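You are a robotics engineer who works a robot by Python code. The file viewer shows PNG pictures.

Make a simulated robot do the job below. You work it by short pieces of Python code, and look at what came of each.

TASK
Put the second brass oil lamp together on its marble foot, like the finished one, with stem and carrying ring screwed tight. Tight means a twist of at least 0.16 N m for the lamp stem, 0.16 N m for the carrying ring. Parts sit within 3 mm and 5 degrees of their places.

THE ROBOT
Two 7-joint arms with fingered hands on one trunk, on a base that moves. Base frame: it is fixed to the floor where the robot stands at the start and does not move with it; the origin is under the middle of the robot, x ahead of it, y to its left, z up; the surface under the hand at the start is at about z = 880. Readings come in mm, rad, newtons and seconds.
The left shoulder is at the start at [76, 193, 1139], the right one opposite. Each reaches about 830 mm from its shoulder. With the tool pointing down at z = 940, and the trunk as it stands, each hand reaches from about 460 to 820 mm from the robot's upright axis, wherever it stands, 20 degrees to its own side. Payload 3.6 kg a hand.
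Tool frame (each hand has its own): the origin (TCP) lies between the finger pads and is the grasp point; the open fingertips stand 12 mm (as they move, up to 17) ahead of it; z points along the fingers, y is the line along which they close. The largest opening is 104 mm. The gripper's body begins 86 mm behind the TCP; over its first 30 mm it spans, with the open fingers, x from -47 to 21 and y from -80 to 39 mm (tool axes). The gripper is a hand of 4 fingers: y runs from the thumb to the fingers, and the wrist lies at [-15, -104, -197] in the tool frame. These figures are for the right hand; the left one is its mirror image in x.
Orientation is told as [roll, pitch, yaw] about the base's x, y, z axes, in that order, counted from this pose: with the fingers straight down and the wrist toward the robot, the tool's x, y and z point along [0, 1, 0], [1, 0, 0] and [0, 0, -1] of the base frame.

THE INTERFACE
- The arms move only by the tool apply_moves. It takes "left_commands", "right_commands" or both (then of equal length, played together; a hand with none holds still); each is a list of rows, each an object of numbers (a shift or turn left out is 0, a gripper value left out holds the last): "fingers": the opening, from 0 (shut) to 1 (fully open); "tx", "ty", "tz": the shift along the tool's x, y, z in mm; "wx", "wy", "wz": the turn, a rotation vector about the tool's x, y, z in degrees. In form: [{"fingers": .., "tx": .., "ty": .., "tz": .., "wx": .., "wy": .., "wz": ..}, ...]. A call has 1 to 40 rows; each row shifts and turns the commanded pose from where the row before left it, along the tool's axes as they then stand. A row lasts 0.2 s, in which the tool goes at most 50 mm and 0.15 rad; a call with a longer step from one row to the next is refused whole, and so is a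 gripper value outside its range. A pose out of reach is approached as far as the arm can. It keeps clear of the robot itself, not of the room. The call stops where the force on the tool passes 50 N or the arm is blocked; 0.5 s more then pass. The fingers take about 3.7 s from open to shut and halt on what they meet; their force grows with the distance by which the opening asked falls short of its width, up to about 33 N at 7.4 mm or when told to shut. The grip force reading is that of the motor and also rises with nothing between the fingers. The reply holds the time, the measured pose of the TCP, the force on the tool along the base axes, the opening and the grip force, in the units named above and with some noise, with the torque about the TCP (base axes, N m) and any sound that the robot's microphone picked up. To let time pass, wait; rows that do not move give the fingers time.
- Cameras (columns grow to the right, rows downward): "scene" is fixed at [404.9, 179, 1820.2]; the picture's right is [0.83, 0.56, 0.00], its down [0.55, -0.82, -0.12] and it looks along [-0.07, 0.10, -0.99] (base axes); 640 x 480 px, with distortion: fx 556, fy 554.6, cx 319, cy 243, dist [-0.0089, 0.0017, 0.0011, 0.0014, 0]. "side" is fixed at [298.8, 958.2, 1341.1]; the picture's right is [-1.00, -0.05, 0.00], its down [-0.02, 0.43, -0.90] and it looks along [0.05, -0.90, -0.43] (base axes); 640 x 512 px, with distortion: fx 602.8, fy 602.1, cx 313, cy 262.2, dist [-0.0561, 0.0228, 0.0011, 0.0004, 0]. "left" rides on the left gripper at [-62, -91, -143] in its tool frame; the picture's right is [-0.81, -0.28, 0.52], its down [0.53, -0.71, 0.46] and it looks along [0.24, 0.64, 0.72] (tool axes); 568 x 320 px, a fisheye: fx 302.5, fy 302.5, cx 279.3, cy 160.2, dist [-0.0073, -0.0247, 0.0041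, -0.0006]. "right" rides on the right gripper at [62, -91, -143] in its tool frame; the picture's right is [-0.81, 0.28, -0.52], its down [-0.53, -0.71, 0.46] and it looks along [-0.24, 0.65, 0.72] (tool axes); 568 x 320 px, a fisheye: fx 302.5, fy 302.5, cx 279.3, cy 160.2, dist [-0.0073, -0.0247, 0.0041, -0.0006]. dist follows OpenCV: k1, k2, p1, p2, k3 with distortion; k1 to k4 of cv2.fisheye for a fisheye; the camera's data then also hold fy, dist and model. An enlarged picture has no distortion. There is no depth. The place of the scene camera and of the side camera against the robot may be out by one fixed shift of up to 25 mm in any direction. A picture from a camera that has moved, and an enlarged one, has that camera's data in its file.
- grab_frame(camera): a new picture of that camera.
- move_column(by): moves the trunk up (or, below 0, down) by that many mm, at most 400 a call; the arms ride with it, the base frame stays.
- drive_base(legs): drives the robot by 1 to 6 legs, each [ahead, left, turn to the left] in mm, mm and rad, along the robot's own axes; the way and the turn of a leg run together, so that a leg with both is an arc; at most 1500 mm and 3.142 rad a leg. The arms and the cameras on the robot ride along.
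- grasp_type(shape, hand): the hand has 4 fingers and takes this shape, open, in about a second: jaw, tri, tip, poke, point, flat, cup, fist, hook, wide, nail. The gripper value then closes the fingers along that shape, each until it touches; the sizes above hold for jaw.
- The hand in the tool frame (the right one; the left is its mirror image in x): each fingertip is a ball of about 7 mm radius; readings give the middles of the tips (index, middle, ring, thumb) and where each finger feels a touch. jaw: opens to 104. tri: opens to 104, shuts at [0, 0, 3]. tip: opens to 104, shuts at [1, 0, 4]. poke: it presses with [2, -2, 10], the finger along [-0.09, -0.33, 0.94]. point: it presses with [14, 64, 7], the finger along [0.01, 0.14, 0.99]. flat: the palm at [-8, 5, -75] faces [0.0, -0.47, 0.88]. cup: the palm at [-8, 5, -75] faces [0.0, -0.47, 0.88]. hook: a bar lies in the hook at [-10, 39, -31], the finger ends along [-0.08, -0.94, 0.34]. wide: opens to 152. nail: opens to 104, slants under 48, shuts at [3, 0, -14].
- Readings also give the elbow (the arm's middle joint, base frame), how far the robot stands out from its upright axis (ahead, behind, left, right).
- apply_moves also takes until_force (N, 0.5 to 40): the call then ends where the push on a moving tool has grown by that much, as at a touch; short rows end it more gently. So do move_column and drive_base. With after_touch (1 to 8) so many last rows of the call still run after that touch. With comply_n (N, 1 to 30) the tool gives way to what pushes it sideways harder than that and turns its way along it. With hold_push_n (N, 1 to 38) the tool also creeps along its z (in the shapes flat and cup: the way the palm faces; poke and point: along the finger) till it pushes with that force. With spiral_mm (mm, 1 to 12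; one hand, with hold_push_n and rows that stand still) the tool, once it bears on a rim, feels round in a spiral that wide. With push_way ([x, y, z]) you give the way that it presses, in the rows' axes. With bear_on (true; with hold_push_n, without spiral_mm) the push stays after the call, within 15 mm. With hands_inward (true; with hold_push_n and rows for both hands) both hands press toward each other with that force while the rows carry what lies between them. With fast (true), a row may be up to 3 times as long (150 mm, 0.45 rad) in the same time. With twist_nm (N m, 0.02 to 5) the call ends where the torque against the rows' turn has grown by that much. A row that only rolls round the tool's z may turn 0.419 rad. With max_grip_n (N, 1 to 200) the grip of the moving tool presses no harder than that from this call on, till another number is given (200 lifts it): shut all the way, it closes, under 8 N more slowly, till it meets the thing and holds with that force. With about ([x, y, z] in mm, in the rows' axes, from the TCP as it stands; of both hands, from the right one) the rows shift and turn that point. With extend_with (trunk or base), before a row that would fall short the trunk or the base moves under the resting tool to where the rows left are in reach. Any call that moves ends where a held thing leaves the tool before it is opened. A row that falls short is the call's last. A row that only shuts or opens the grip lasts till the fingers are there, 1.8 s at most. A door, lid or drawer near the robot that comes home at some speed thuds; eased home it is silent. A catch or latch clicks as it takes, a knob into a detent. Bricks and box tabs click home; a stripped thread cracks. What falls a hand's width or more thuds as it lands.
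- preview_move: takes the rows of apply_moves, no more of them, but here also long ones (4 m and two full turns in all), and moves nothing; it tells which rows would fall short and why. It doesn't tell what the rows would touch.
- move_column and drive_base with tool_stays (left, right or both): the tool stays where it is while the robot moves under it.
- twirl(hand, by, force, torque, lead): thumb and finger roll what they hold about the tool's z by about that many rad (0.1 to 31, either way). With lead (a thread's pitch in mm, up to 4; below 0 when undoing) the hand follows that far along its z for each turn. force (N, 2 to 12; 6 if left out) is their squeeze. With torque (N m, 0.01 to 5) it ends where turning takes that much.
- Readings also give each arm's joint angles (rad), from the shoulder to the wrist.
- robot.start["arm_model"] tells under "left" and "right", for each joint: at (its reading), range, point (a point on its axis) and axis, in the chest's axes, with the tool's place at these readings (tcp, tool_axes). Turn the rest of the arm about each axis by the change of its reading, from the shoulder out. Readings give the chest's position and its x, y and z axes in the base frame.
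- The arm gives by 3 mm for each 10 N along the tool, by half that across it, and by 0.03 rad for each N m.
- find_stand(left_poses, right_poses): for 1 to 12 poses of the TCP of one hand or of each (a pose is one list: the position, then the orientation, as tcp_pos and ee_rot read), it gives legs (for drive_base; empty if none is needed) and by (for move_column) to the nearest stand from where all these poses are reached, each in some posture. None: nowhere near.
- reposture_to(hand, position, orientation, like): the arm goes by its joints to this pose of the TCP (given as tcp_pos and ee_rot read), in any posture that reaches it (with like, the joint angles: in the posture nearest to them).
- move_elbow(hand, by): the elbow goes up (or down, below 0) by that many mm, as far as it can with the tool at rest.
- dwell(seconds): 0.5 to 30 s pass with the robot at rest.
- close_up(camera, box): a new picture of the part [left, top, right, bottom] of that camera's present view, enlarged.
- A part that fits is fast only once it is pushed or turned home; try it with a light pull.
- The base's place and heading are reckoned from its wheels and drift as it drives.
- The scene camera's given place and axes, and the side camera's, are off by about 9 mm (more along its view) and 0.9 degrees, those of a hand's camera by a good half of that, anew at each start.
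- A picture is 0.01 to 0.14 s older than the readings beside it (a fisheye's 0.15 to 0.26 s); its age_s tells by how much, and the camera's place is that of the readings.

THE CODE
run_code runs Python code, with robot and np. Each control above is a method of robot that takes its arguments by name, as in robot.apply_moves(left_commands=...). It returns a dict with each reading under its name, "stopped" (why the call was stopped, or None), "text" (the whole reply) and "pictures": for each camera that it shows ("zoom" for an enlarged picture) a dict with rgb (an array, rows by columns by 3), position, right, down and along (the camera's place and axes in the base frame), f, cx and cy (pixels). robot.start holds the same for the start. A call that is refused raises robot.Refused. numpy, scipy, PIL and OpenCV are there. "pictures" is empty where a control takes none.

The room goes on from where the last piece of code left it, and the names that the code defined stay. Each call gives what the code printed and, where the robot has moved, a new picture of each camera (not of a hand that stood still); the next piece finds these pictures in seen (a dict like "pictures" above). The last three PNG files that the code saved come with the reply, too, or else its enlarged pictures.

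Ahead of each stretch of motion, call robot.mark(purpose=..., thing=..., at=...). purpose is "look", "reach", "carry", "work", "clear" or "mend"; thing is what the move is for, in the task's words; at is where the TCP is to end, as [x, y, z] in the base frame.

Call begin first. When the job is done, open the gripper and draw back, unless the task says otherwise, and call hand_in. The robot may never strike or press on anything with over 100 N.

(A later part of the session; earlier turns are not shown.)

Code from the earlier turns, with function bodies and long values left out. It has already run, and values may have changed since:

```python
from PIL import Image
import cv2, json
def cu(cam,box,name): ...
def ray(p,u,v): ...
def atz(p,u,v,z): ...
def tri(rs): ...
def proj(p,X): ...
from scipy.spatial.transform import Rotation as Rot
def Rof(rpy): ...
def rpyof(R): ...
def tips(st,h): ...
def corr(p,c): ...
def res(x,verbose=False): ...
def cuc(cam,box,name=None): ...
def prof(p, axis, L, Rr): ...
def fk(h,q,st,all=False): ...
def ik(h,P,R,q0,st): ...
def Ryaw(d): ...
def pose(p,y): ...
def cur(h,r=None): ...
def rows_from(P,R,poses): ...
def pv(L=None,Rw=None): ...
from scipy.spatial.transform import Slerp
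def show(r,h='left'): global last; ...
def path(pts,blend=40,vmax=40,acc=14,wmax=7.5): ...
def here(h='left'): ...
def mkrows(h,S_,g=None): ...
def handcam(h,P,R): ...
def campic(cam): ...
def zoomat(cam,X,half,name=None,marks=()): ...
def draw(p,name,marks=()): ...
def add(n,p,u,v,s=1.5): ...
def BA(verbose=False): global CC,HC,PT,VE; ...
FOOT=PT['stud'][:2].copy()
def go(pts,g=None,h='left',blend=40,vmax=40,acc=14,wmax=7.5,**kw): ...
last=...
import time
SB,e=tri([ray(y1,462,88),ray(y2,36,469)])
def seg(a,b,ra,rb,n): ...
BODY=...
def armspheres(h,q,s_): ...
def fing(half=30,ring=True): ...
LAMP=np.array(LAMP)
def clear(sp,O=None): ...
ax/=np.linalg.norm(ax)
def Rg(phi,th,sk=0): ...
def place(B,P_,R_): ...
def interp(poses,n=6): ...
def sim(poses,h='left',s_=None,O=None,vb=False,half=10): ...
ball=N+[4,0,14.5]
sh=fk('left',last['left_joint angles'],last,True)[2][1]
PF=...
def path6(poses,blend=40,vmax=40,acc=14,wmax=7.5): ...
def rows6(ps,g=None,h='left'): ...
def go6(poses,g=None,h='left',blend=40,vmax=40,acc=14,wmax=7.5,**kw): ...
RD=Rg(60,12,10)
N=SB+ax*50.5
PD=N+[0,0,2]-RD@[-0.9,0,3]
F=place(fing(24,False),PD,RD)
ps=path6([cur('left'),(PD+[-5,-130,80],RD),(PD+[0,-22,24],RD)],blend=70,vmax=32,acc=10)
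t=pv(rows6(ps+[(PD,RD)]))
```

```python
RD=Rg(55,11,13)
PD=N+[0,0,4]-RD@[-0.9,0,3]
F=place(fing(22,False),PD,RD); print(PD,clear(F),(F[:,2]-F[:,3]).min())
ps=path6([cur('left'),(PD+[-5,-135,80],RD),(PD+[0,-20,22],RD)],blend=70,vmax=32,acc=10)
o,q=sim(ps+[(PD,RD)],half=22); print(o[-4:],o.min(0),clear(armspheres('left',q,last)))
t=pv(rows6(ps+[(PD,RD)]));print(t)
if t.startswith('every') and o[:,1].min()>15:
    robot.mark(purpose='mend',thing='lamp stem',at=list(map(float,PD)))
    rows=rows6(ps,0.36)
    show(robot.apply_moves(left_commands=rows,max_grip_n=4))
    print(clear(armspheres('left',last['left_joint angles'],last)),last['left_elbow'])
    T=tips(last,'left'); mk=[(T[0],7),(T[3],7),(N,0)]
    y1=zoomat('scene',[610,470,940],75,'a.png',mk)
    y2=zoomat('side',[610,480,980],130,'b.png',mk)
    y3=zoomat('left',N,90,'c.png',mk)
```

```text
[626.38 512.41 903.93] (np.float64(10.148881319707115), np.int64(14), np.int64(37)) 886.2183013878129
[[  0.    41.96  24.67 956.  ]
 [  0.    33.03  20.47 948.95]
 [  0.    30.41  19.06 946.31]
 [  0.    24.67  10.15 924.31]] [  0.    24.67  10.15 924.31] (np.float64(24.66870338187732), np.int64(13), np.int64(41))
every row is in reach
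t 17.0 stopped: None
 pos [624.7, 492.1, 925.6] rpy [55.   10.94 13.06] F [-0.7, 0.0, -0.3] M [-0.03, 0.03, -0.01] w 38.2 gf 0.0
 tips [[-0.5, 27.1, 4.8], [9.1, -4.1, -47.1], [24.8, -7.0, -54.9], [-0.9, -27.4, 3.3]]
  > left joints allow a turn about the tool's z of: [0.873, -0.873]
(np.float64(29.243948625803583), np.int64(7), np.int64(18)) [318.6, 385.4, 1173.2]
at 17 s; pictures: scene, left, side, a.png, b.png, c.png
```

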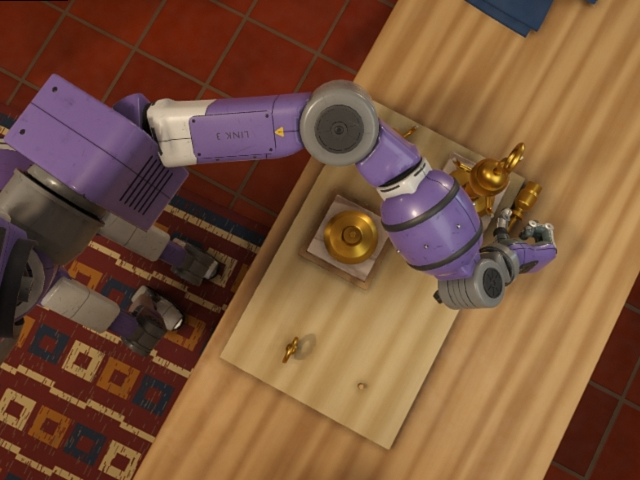

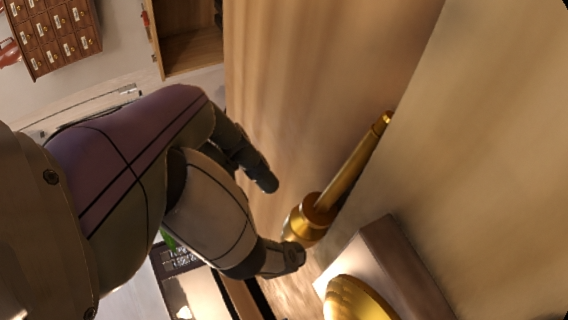

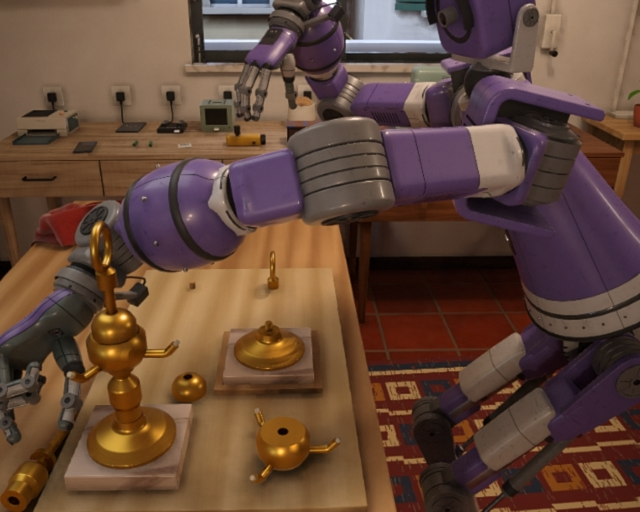

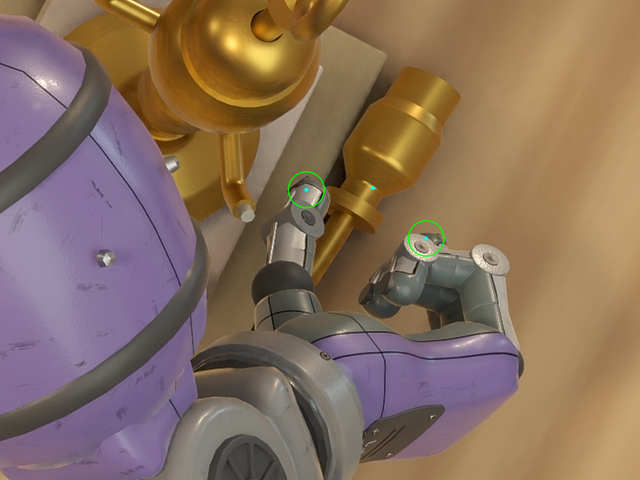

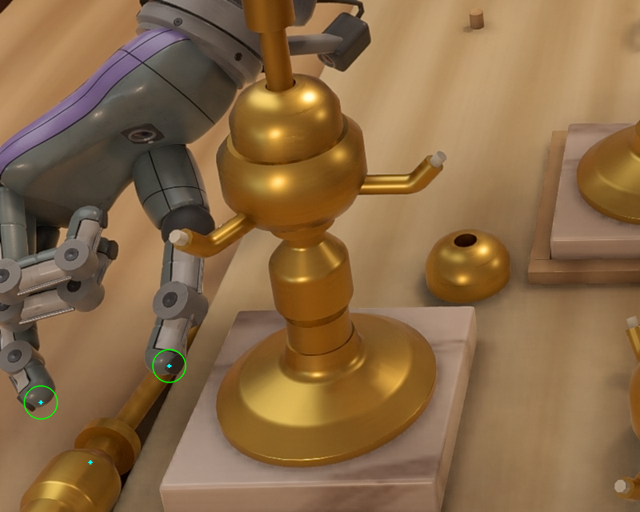

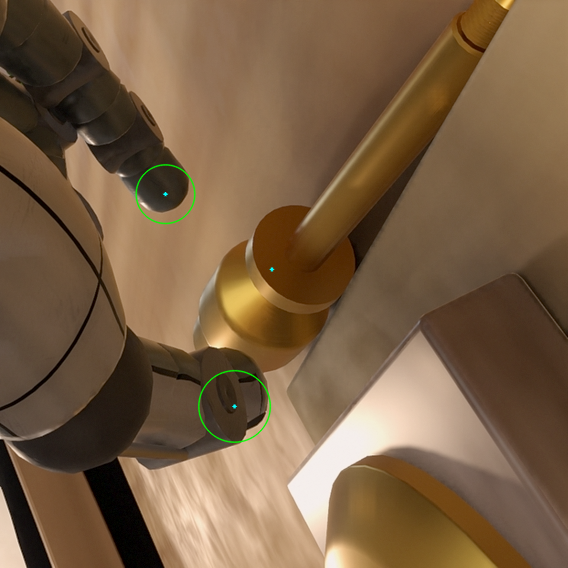

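```python
go6([(PD,RD)],vmax=10,acc=5,until_force=5)
if not last['stopped']:
    show(robot.apply_moves(left_commands=[{'fingers':0},{}],max_grip_n=4))
T=tips(last,'left'); mk=[(T[0],7),(T[3],7),(N,0)]
y1=zoomat('scene',[610,470,940],75,'a.png',mk)
y2=zoomat('side',[610,480,940],100,'b.png',mk)
y3=zoomat('left',N,90,'c.png',mk)
```

```text
t 18.7 stopped: None
 pos [628.6, 512.4, 902.1] rpy [55.   10.94 13.06] F [0.2, -0.8, -0.5] M [0.01, 0.03, 0.03] w 38.2 gf 0.1
 tips [[-0.5, 27.1, 4.8], [9.1, -4.1, -47.1], [24.8, -7.0, -54.9], [-0.9, -27.4, 3.3]]
  > left joints allow a turn about the tool's z of: [0.698, -0.873]
t 20.8 stopped: None
 pos [628.5, 512.1, 905.0] rpy [55.   10.94 12.95] F [0.0, 0.5, 3.2] M [-0.02, -0.01, -0.04] w 11.5 gf 3.0
 tips [[-1.1, 10.0, 5.2], [8.8, -3.0, -54.0], [24.9, -6.4, -60.9], [1.8, -15.3, 2.8]]
  > left_mean force: [0.19, -0.19, 0.65]
  > left_touch: [[0.6, 7.8, 6.8], -, -, [-3.5, -12.1, 0.1]]
  > left joints allow a turn about the tool's z of: [0.698, -0.873]
at 21 s; pictures: scene, left, side, a.png, b.png, c.png
```

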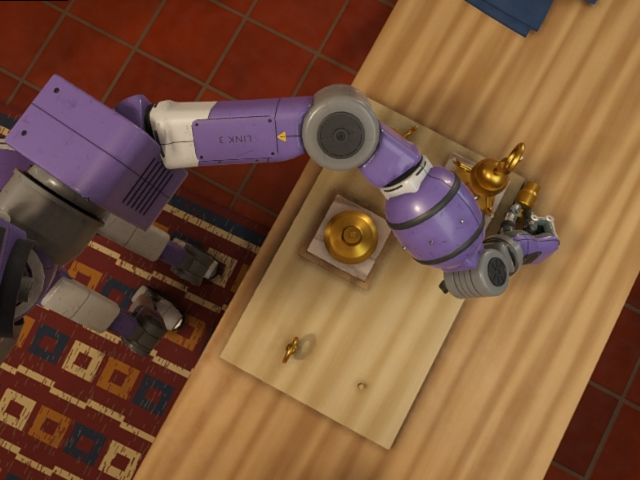

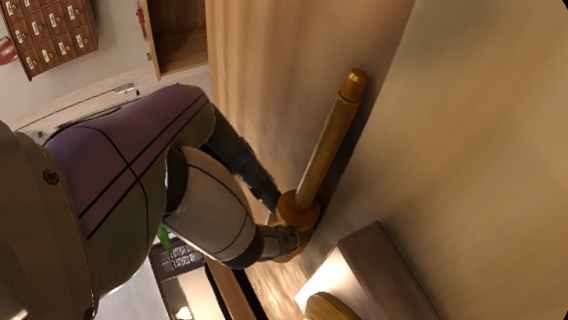

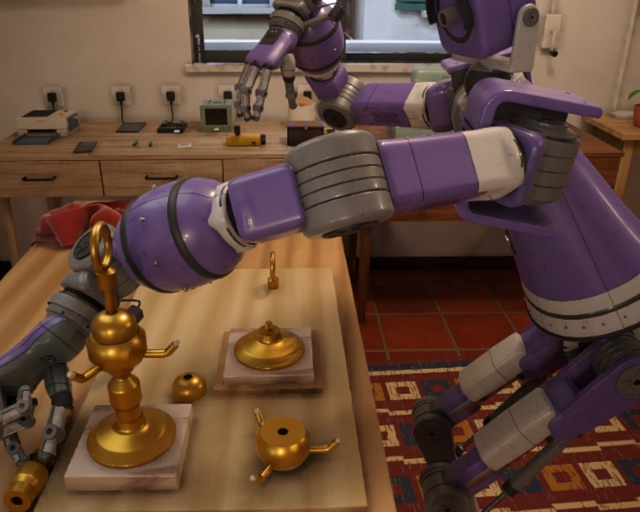

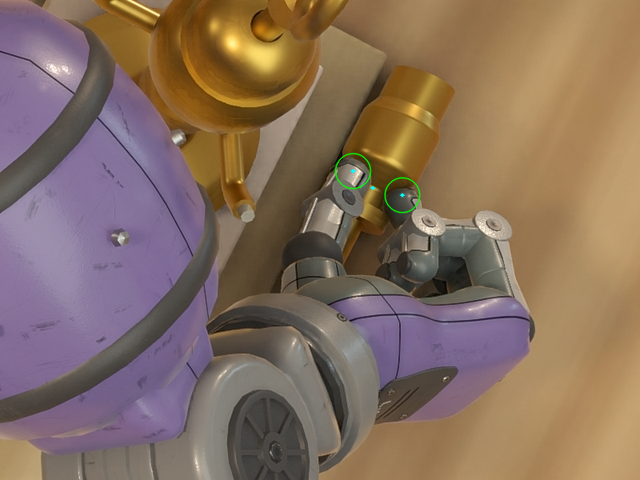

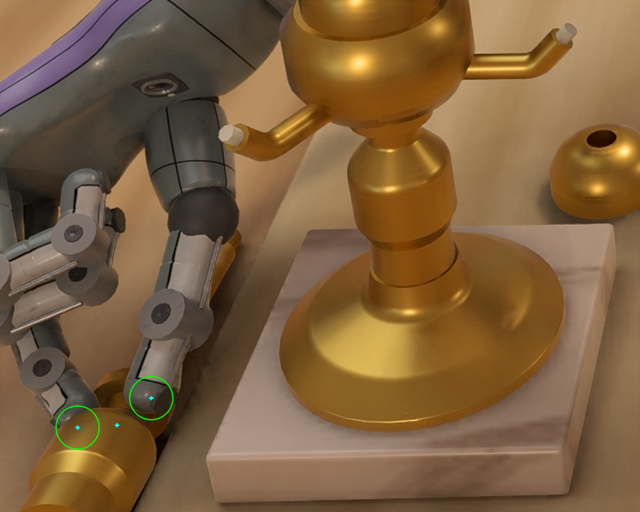

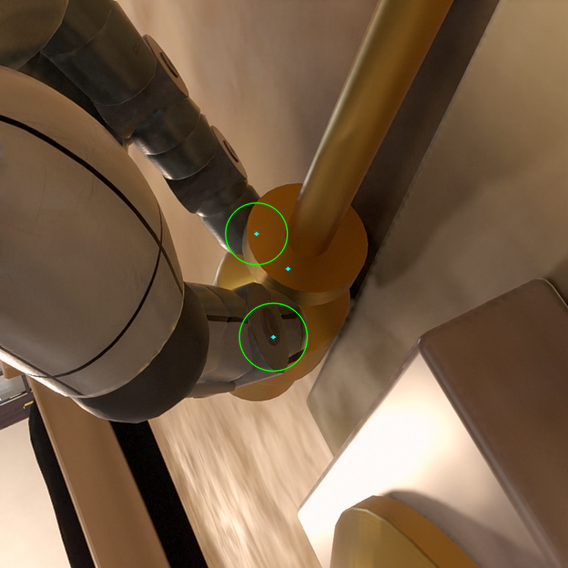

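```python
P,R=cur('left'); tgt=P+150*np.array([0.099,-0.995,0])
t=pv(rows6([(tgt,R)]));print(t)
if t.startswith('every'):
    robot.mark(purpose='mend',thing='lamp stem',at=list(map(float,tgt)))
    go6([(tgt,R)],vmax=12,acc=4)
T=tips(last,'left'); mk=[(T[0],7),(T[3],7)]
P,R=cur('left')
y1=zoomat('scene',P,60,'a.png',mk)
y2=zoomat('side',P,70,'b.png',mk)
y3=zoomat('left',P,90,'c.png',mk)
```

```text
left hand would fall short: row 1 (row 1: joint 1, 2 at its end (1 is at the shoulder); short by 7.0 mm and 0.0 rad; another posture of the arm reaches the last pose; with extend_with the robot looks for a place from which the rows are in reach)
at 21 s; pictures: scene, side, a.png, b.png, c.png
```

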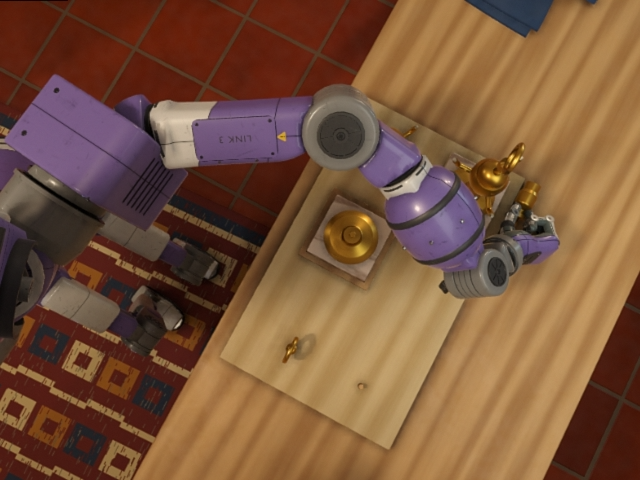

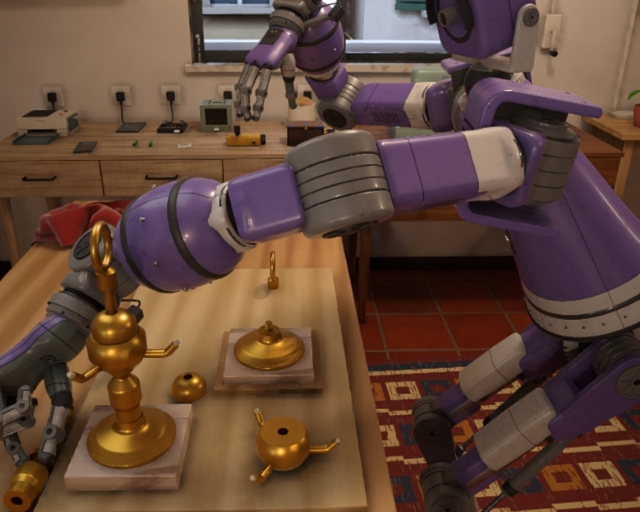

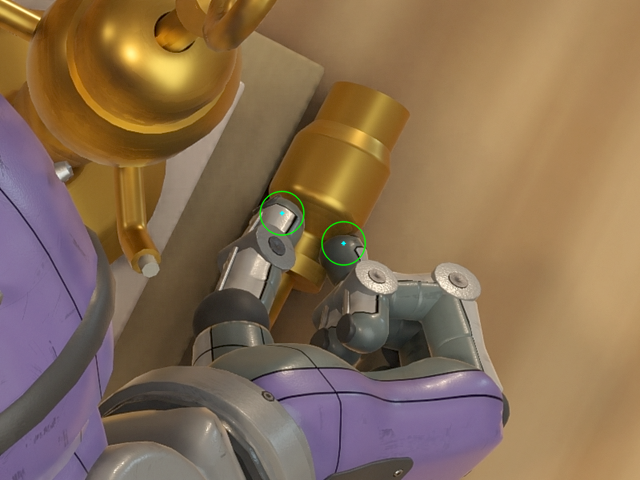

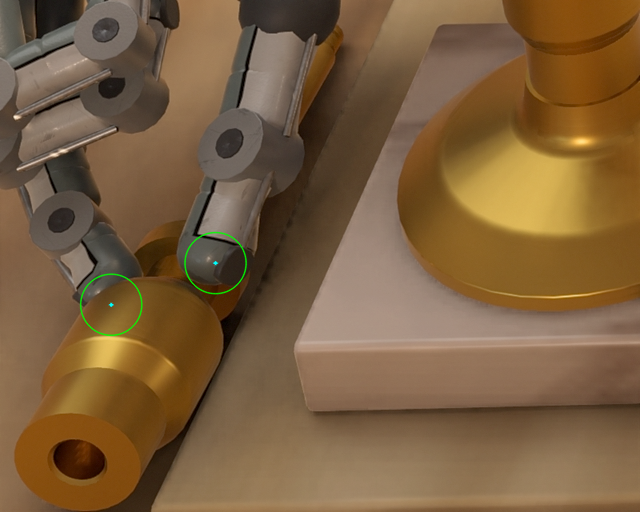

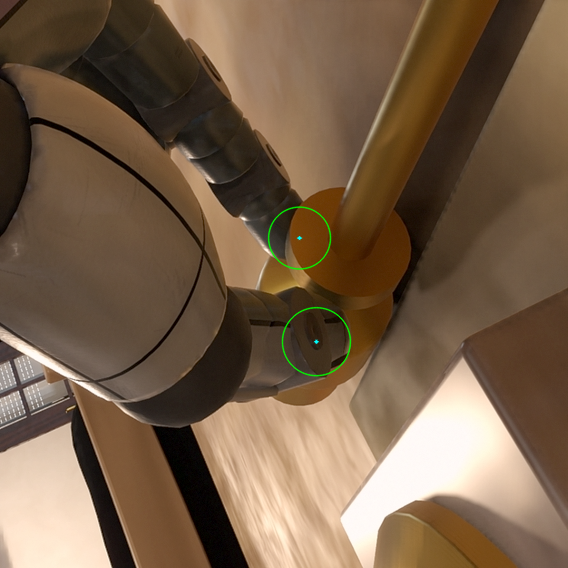

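```python
P,R=cur('left'); tgt=P+145*np.array([0.099,-0.995,0]); R2=Rg(55,7,7)
ps=path6([cur('left'),(tgt,R2)],vmax=12,acc=4)
o,q=sim(ps,half=14); print(o.min(0),o[-1],o[:,0].max())
RP=Rg(42,6,3); Gp=tgt+[-2,23,-5]
o2,q=sim([(tgt,R2),(Gp,RP)],half=59); print(o2)
t=pv(rows6(ps+[(Gp,RP)]));print(t)
if t.startswith('every') and o[:,1].min()>15:
    robot.mark(purpose='mend',thing='lamp stem',at=list(map(float,tgt)))
    show(robot.apply_moves(left_commands=rows6(ps)))
T=tips(last,'left'); mk=[(T[0],7),(T[3],7)]
P,R=cur('left')
y1=zoomat('scene',P,60,'a.png',mk)
y2=zoomat('side',P,70,'b.png',mk)
y3=zoomat('left',P,90,'c.png',mk)
```

```text
[  0.    25.73  18.6  925.45] [  0.   108.58  65.29 927.57] 0.0002611815407446113
[[  0.   108.58  57.96 927.57]
 [  0.    77.64  31.63 935.73]]
every row is in reach
t 24.3 stopped: None
 pos [641.1, 370.5, 905.0] rpy [54.83  6.82  7.16] F [-0.9, 2.1, 3.2] M [0.01, 0.02, 0.02] w 10.1 gf 3.7
 tips [[-1.1, 10.0, 5.2], [7.8, -2.4, -54.9], [24.6, -7.0, -61.4], [-1.2, -14.0, 2.9]]
  > left_touch: [[-4.3, 7.2, 2.2], -, -, [-4.4, -11.5, -0.6]]
  > left joints allow a turn about the tool's z of: [0.873, -0.349]
at 24 s; pictures: scene, left, side, a.png, b.png, c.png
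```

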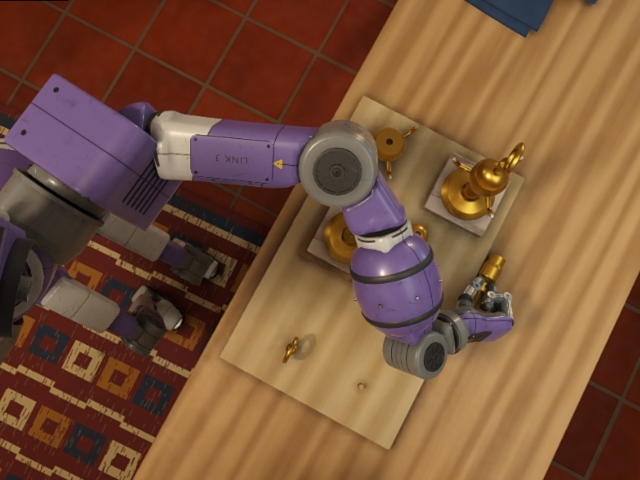

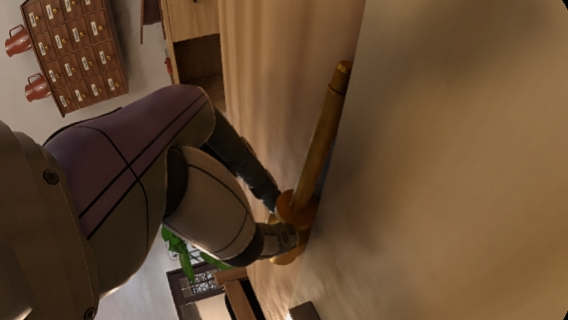

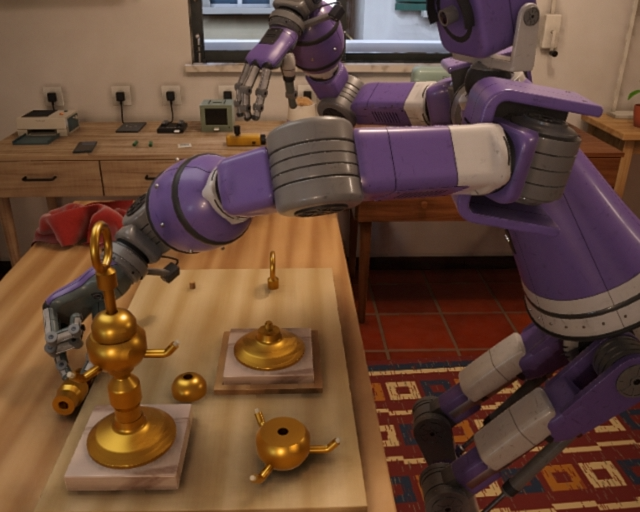

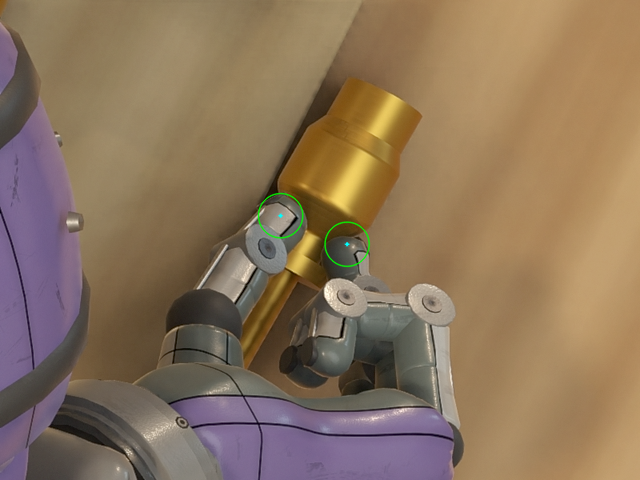

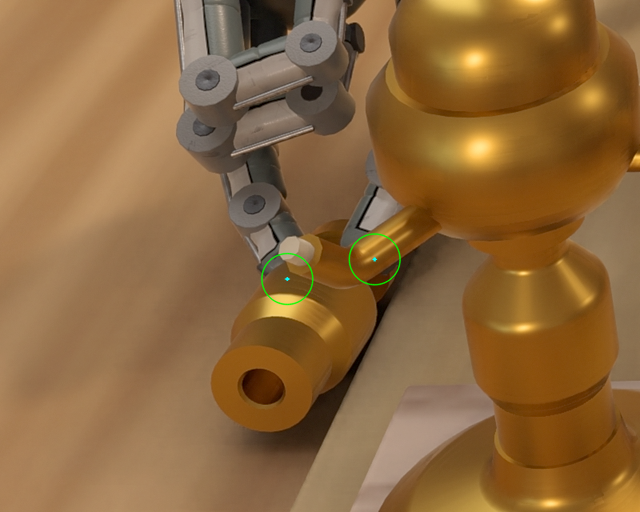

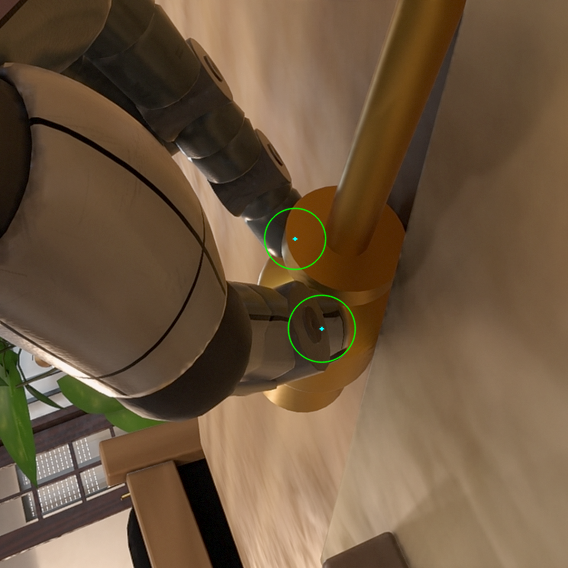

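```python
P,R=cur('left')
robot.mark(purpose='mend',thing='lamp stem',at=[640,394,898])
RP=Rg(42,6,1)
ps=path6([(P,R),(P+[0,-2,16],R),(np.array([640,378,934.]),RP)],blend=12,vmax=14,acc=6,wmax=5)
rows=[{'fingers':0.36},{}]+rows6(ps)
show(robot.apply_moves(left_commands=rows))
show(robot.grasp_type(shape='tri',hand='left'))
T=tips(last,'left'); mk=[(t,7) for t in T]
y1=zoomat('scene',[640,360,900],70,'a.png',mk)
y2=zoomat('side',[640,380,920],80,'b.png',mk)
y3=zoomat('left',[640,350,895],110,'c.png',mk)
```

```text
t 28.1 stopped: None
 pos [640.4, 375.7, 933.0] rpy [42.17  6.36  0.69] F [-0.1, 0.4, 0.3] M [-0.01, -0.03, 0.01] w 39.1 gf 0.0
 tips [[-0.3, 25.3, 4.7], [8.9, -3.6, -47.4], [25.4, -7.4, -56.5], [0.5, -27.0, 3.2]]
  > left joints allow a turn about the tool's z of: [1.047, -0.873]
t 29.0 stopped: None
 pos [640.4, 375.9, 933.1] rpy [42.17  6.36  0.69] F [0.1, -0.7, 0.1] M [0.01, 0.0, 0.0] w 96.3 gf 0.1
 tips [[-8.1, 56.3, 4.2], [9.1, 54.2, 4.3], [25.4, -7.4, -56.5], [0.8, -58.9, 1.7]]
at 30 s; pictures: scene, left, side, a.png, b.png, c.png
```

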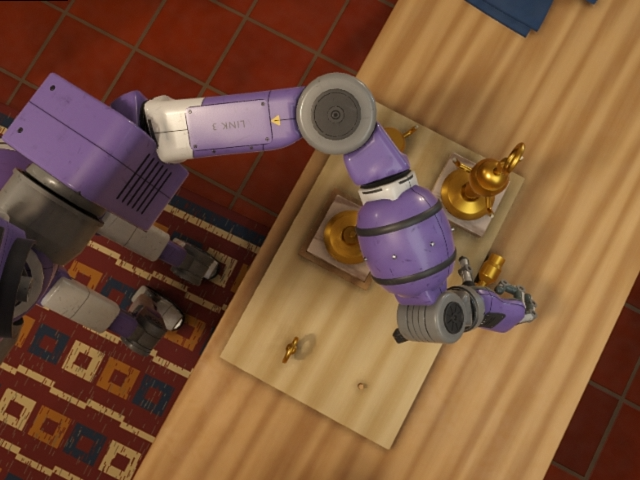

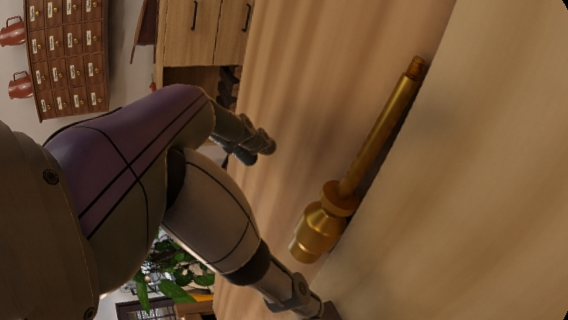

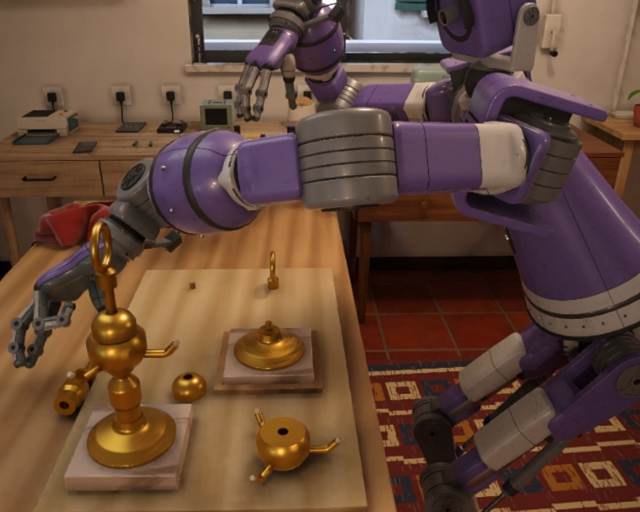

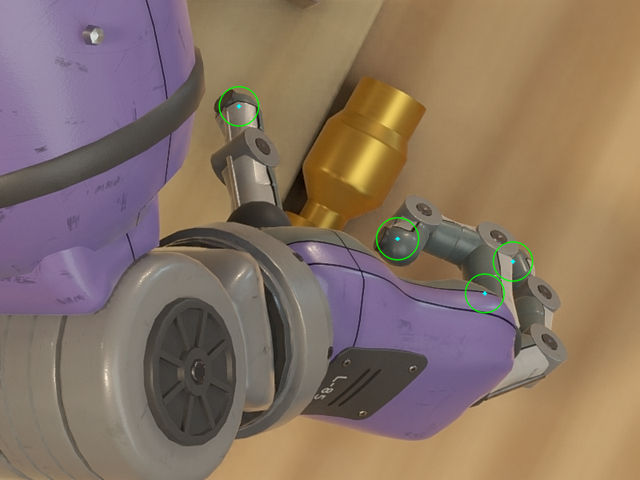

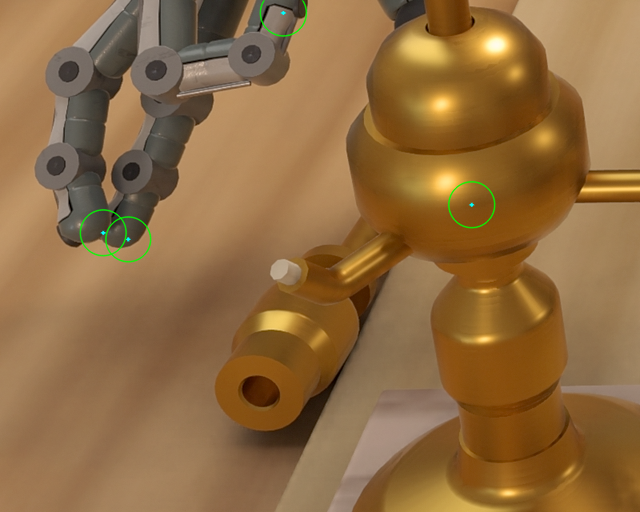

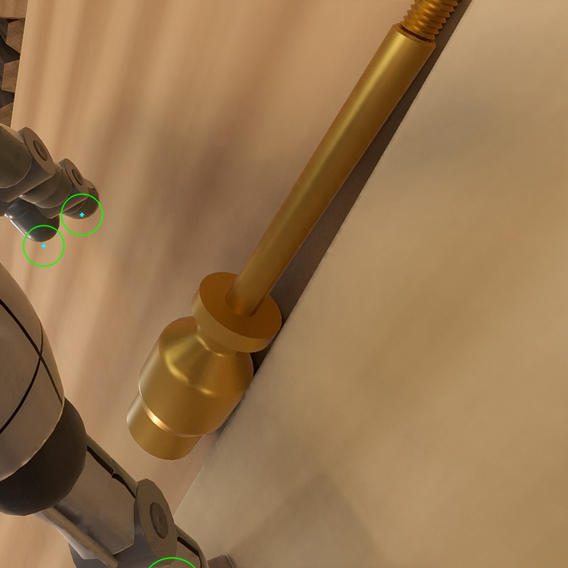

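```python
SB,e=tri([ray(y1,395,88),ray(y2,260,390)]);print('bottom',SB,e)
sh_=atz(y3,417,34,SB[2]-150*0.113); print(sh_,np.linalg.norm(sh_-SB))
STEMP=[(0,13),(15,13),(20,16),(38,16),(51,7.8),(59,13),(65,13),(150,4.75),(160,3.2)]
def drawax(p,name,B,a,prof=STEMP,extra=()):
    im=(255*(p['rgb']/255.)**0.75).astype(np.uint8).copy()
    for (B_,a_,prof_,col) in [(B,a,prof,(0,255,255))]+list(extra):
        a_=np.array(a_,float);u=np.cross(a_,[1,0.1,0]);u/=np.linalg.norm(u);v=np.cross(a_,u)
        for s,r in prof_:
            pts=np.array([proj(p,B_+a_*s+r*(np.cos(t)*u+np.sin(t)*v)) for t in np.linspace(0,6.283,36)])
            for q_ in pts: cv2.circle(im,(int(q_[0]*16),int(q_[1]*16)),12,col,-1,cv2.LINE_AA,4)
    Image.fromarray(im).save(name)
ax=np.array([0.003,-1,-0.113]);ax/=np.linalg.norm(ax)
drawax(y3,'a.png',SB,ax);drawax(y1,'b.png',SB,ax)
def align(a,b):
    a=np.array(a,float)/np.linalg.norm(a);b=np.array(b,float)/np.linalg.norm(b);c=np.cross(a,b);s=np.linalg.norm(c)
    return Rot.from_rotvec(c/max(s,1e-12)*np.arctan2(s,a@b)).as_matrix()
def Rz(d): return Rot.from_euler('z',d,degrees=True).as_matrix()
RU=align(ax,[0,0,1])@RP; w=RU@[15,-104,-197]; print('wrist',w,np.degrees(np.arctan2(w[1],w[0])))
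G=SB+ax*29
base=[cur('left'),(G+[0,0,80],RP),(np.r_[FOOT,1030],Rz(30)@RU),(np.r_[FOOT,984],Rz(30)@RU)]
o,q=sim(interp(base,5),half=24,vb=True)
for d in(-30,-15,0,45,60,75,90,120,150,180):
    print(d,pv(rows6(base[1:]+[(np.r_[FOOT,984],Rz((d+30)/2)@RU),(np.r_[FOOT,984],Rz(d)@RU)])),'%.0f'%clear(place(BODY,np.r_[FOOT,984],Rz(d)@RU))[0])
```

```text
bottom [633.42 423.08 902.76] [0.32252329256563744, 0.3225232925655802]
[644.67 272.95 885.81] 151.49451671939892
wrist [-85.86 178.83 102.46] 115.64706772330263
[639. 380. 942.] err 0.0 c 90 (24,9) cf 57 low 978 [-0.78  2.37  1.04  1.47  0.9  -1.25  0.63] [ 311.  393. 1191.]
[638. 383. 952.] err 0.0 c 85 (13,18) cf 59 low 987 [-0.76  2.36  1.05  1.48  0.91 -1.26  0.61] [ 308.  396. 1195.]
[636. 387. 961.] err 0.0 c 79 (13,18) cf 62 low 997 [-0.74  2.34  1.05  1.49  0.92 -1.27  0.6 ] [ 304.  399. 1198.]
[635. 391. 970.] err 0.0 c 73 (13,18) cf 67 low 1006 [-0.72  2.33  1.05  1.49  0.93 -1.27  0.58] [ 301.  402. 1202.]
[634. 394. 979.] err 0.0 c 69 (13,18) cf 59 low 1015 [-0.7   2.32  1.06  1.5   0.94 -1.28  0.56] [ 298.  404. 1205.]
[588. 377. 990.] err 0.0 c 68 (13,18) cf 51 low 1033 [-0.63  2.09  1.14  1.72  1.06 -1.25  0.7 ] [ 244.  450. 1201.]
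[ 543.  360. 1000.] err 0.0 c 50 (10,18) cf 31 low 1046 [-0.59  1.86  1.21  1.91  1.19 -1.17  0.83] [ 182.  485. 1182.]
[ 498.  343. 1010.] err 0.0 c 57 (10,6) cf 44 low 1053 [-0.56  1.61  1.24  2.07  1.31 -1.05  0.94] [ 113.  504. 1151.]
[ 453.  326. 1020.] err 0.0 c 68 (10,11) cf 71 low 1054 [-0.53  1.34  1.24  2.22  1.44 -0.89  1.02] [  41.  503. 1111.]
[ 408.  309. 1030.] err 0.0 c 93 (10,11) cf 93 low 1013 [-0.51  1.05  1.19  2.36  1.58 -0.74  1.03] [ -31.  478. 1065.]
[ 408.  309. 1021.] err 0.0 c 91 (10,11) cf 91 low 1011 [-0.51  1.05  1.16  2.36  1.57 -0.71  1.01] [ -34.  477. 1063.]
[ 408.  309. 1012.] err 0.0 c 90 (10,11) cf 90 low 1010 [-0.52  1.04  1.13  2.35  1.56 -0.69  1.  ] [ -35.  476. 1062.]
[ 408.  309. 1002.] err 0.0 c 90 (10,11) cf 90 low 1010 [-0.52  1.04  1.1   2.35  1.54 -0.66  0.98] [ -37.  475. 1062.]
[408. 309. 993.] err 0.0 c 91 (10,11) cf 91 low 1001 [-0.53  1.03  1.07  2.35  1.53 -0.64  0.97] [ -38.  474. 1061.]
[408. 309. 984.] err 0.0 c 92 (10,11) cf 93 low 992 [-0.53  1.03  1.04  2.34  1.52 -0.61  0.95] [ -39.  473. 1060.]
-30 every row is in reach 19
-15 every row is in reach 52
0 every row is in reach 70
45 every row is in reach 111
60 left hand would fall short: row 5 (row 5: joint 4 at its end (1 is at the shoulder); short by 3.0 mm and 0.262 rad; the last pose is in reach with the trunk moved by 100.0 mm; with extend_with the robot looks for a place from which the rows are in reach) 128
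75 left hand would fall short: row 4, 5 (row 4: joint 4 at its end (1 is at the shoulder); short by 3.0 mm and 0.14 rad; the last pose is in reach with the trunk moved by 100.0 mm; with extend_with the robot looks for a place from which the rows are in reach) 146
90 left hand would fall short: row 4, 5 (row 4: joint 4 at its end (1 is at the shoulder); short by 3.0 mm and 0.262 rad; the last pose is in reach with the trunk moved by 100.0 mm; with extend_with the robot looks for a place from which the rows are in reach) 164
120 left hand would fall short: row 4, 5 (row 4: joint 4 at its end (1 is at the shoulder); short by 3.0 mm and 0.524 rad; the last pose is in reach with the trunk moved by 50.0 mm; with extend_with the robot looks for a place from which the rows are in reach) 195
150 left hand would fall short: row 4, 5 (row 4: joint 4 at its end (1 is at the shoulder); short by 1.0 mm and 0.803 rad; another posture of the arm reaches the last pose; with extend_with the robot looks for a place from which the rows are in reach) 217
180 left hand would fall short: row 4, 5 (row 4: joint 4 at its end (1 is at the shoulder); short by 2.0 mm and 1.065 rad; another posture of the arm reaches the last pose; with extend_with the robot looks for a place from which the rows are in reach) 197
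at 32 s; pictures: scene, side, a.png, b.png
```

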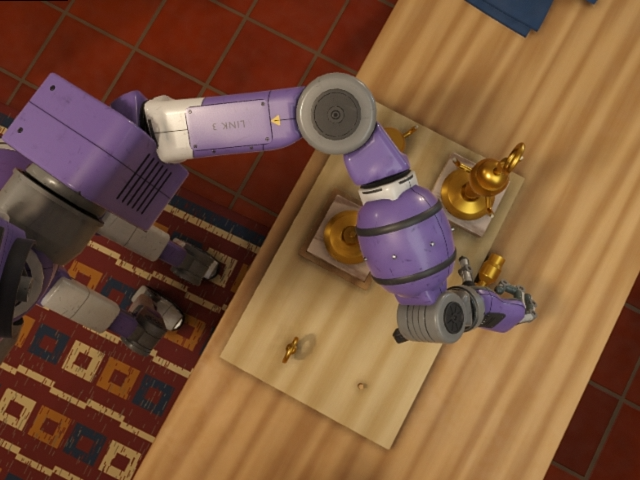

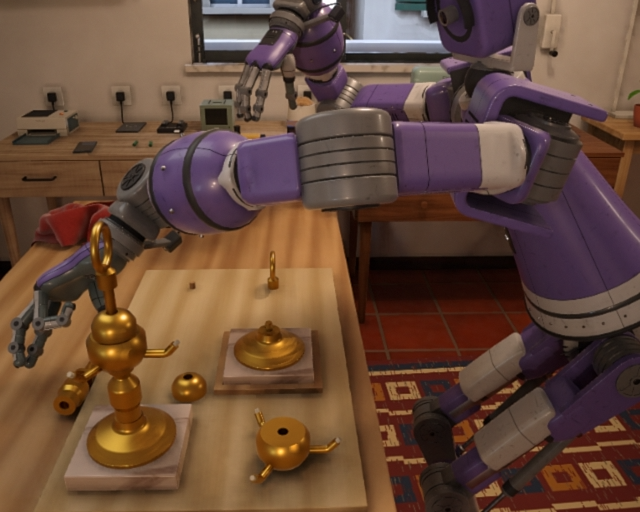

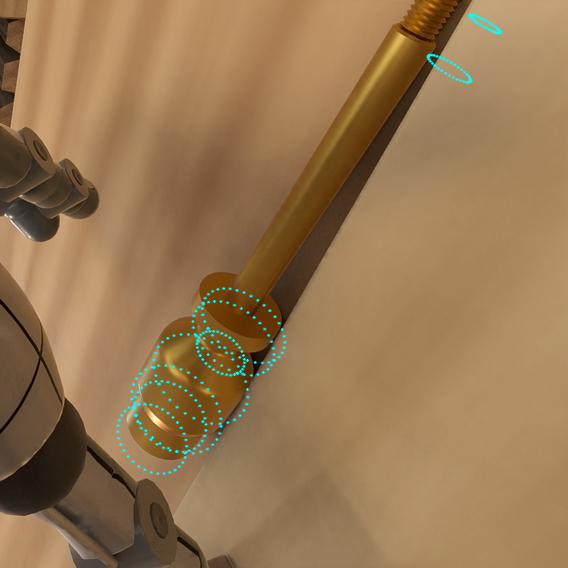

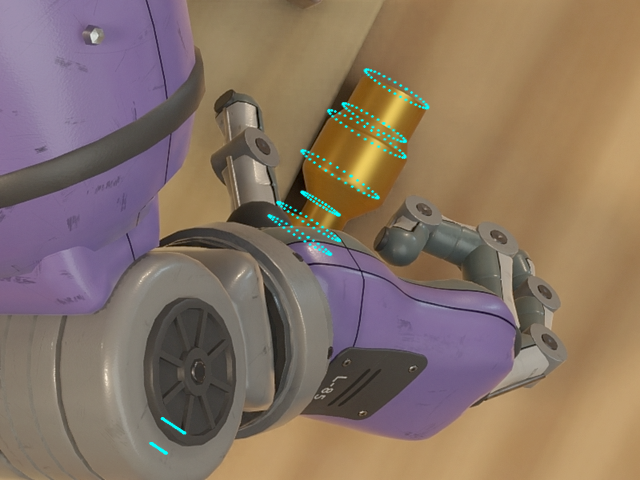

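```python
ax=np.array([0.02,-1,-0.113]);ax/=np.linalg.norm(ax)
G=SB+ax*29+[1,0,0]
RP=Rg(42,3,1); PG=G-RP@[0.5,0,1.0]; print(G,PG)
ps=path6([cur('left'),(PG+[0,-2,14],RP),(PG,RP)],blend=10,vmax=5,acc=4)
show(robot.apply_moves(left_commands=rows6(ps,0.48),until_force=5,max_grip_n=14))
time.sleep(0.5)
T=tips(last,'left'); print(T); mk=[(t,7) for t in T]
y1=zoomat('scene',G,50,'a.png',mk)
y2=zoomat('side',G,60,'b.png',mk)
y3=zoomat('left',G,90,'c.png',mk)
```

```text
[634.99 394.27 899.5 ] [635.03 393.23 899.91]
t 36.2 stopped: None
 pos [634.9, 392.3, 901.4] rpy [41.88  2.98  1.2 ] F [1.1, -0.8, 1.0] M [0.03, 0.07, 0.01] w 50.2 gf 0.0
 tips [[-8.6, 32.5, 4.2], [9.4, 31.5, 4.2], [25.4, -7.4, -56.5], [1.0, -32.6, 3.7]]
  > left_touch: [-, -, -, [-3.3, -37.4, 12.4]]
  > left joints allow a turn about the tool's z of: [1.222, -1.047]
[[666.96 389.37 890.85]
 [666.31 402.76 902.91]
 [630.97 373.4  960.73]
 [602.18 394.83 901.01]]
at 36 s; pictures: scene, left, side, a.png, b.png, c.png
```

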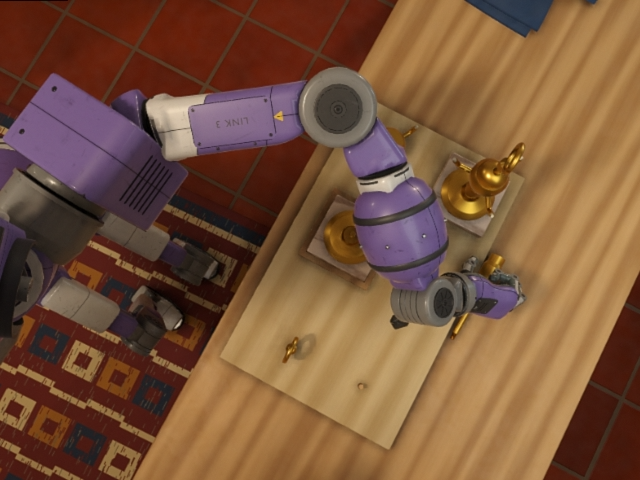

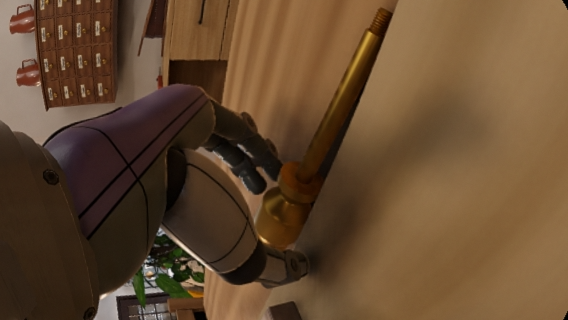

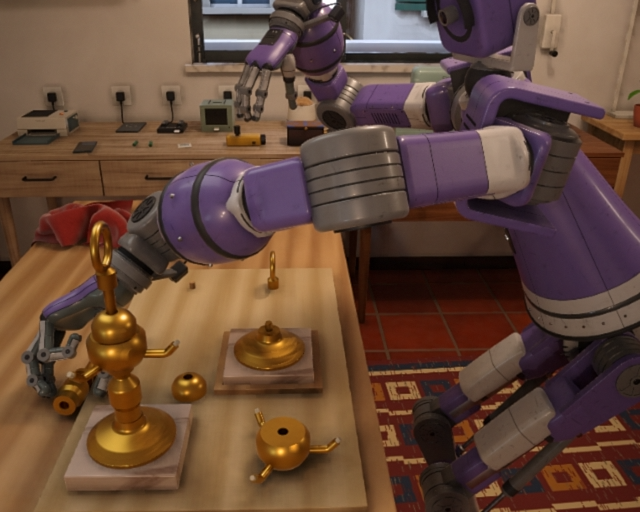

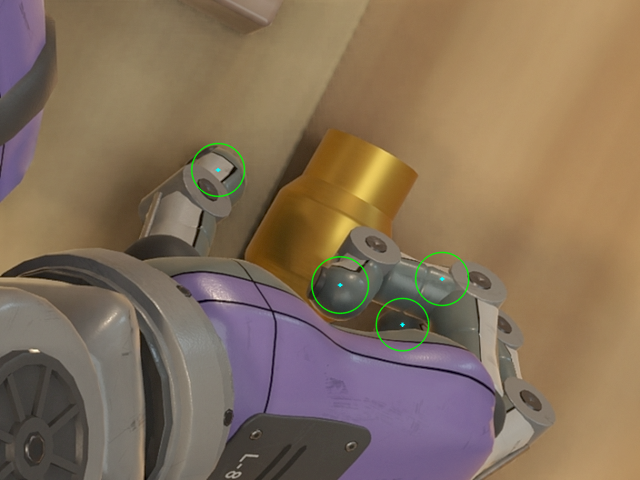

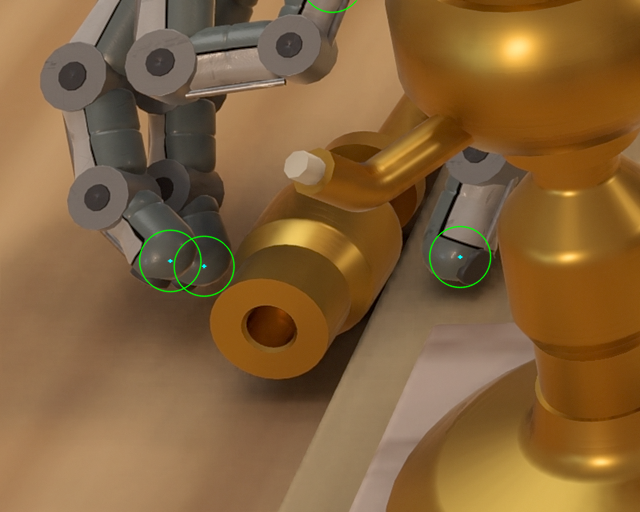

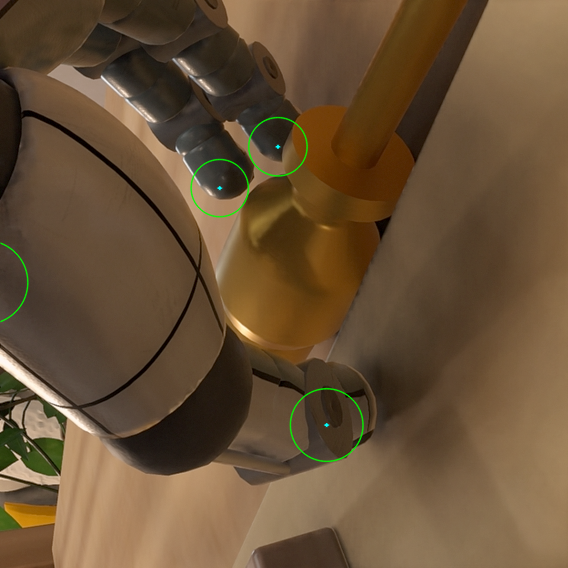

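```python
P,R=cur('left')
rows=rows6([(P+[0,-1,0.3],R)],0.0)+[{'fingers':0},{}]
show(robot.apply_moves(left_commands=rows,max_grip_n=14))
T=tips(last,'left'); print(T); mk=[(t,7) for t in T]
y1=zoomat('scene',G,50,'a.png',mk)
y2=zoomat('side',G,60,'b.png',mk)
y3=zoomat('left',G,90,'c.png',mk)
```

```text
t 37.2 stopped: None
 pos [635.8, 393.9, 900.7] rpy [41.88  2.98  1.2 ] F [1.0, -0.4, 1.8] M [0.0, 0.02, 0.02] w 28.8 gf 0.0
 tips [[-8.4, 20.8, 4.2], [9.5, 20.1, 4.2], [25.4, -7.4, -56.5], [0.7, -24.2, 2.9]]
  > left_mean force: [-0.1, 0.07, 1.18]
  > left_touch: [[-8.2, 15.4, 3.2], [7.7, 14.6, 5.7], -, [-2.0, -27.6, 12.3]]
  > left joints allow a turn about the tool's z of: [1.222, -1.047]
[[656.19 390.88 890.9 ]
 [655.83 404.2  902.87]
 [631.87 375.   960.03]
 [611.5  395.85 900.27]]
at 37 s; pictures: scene, left, side, a.png, b.png, c.png
```

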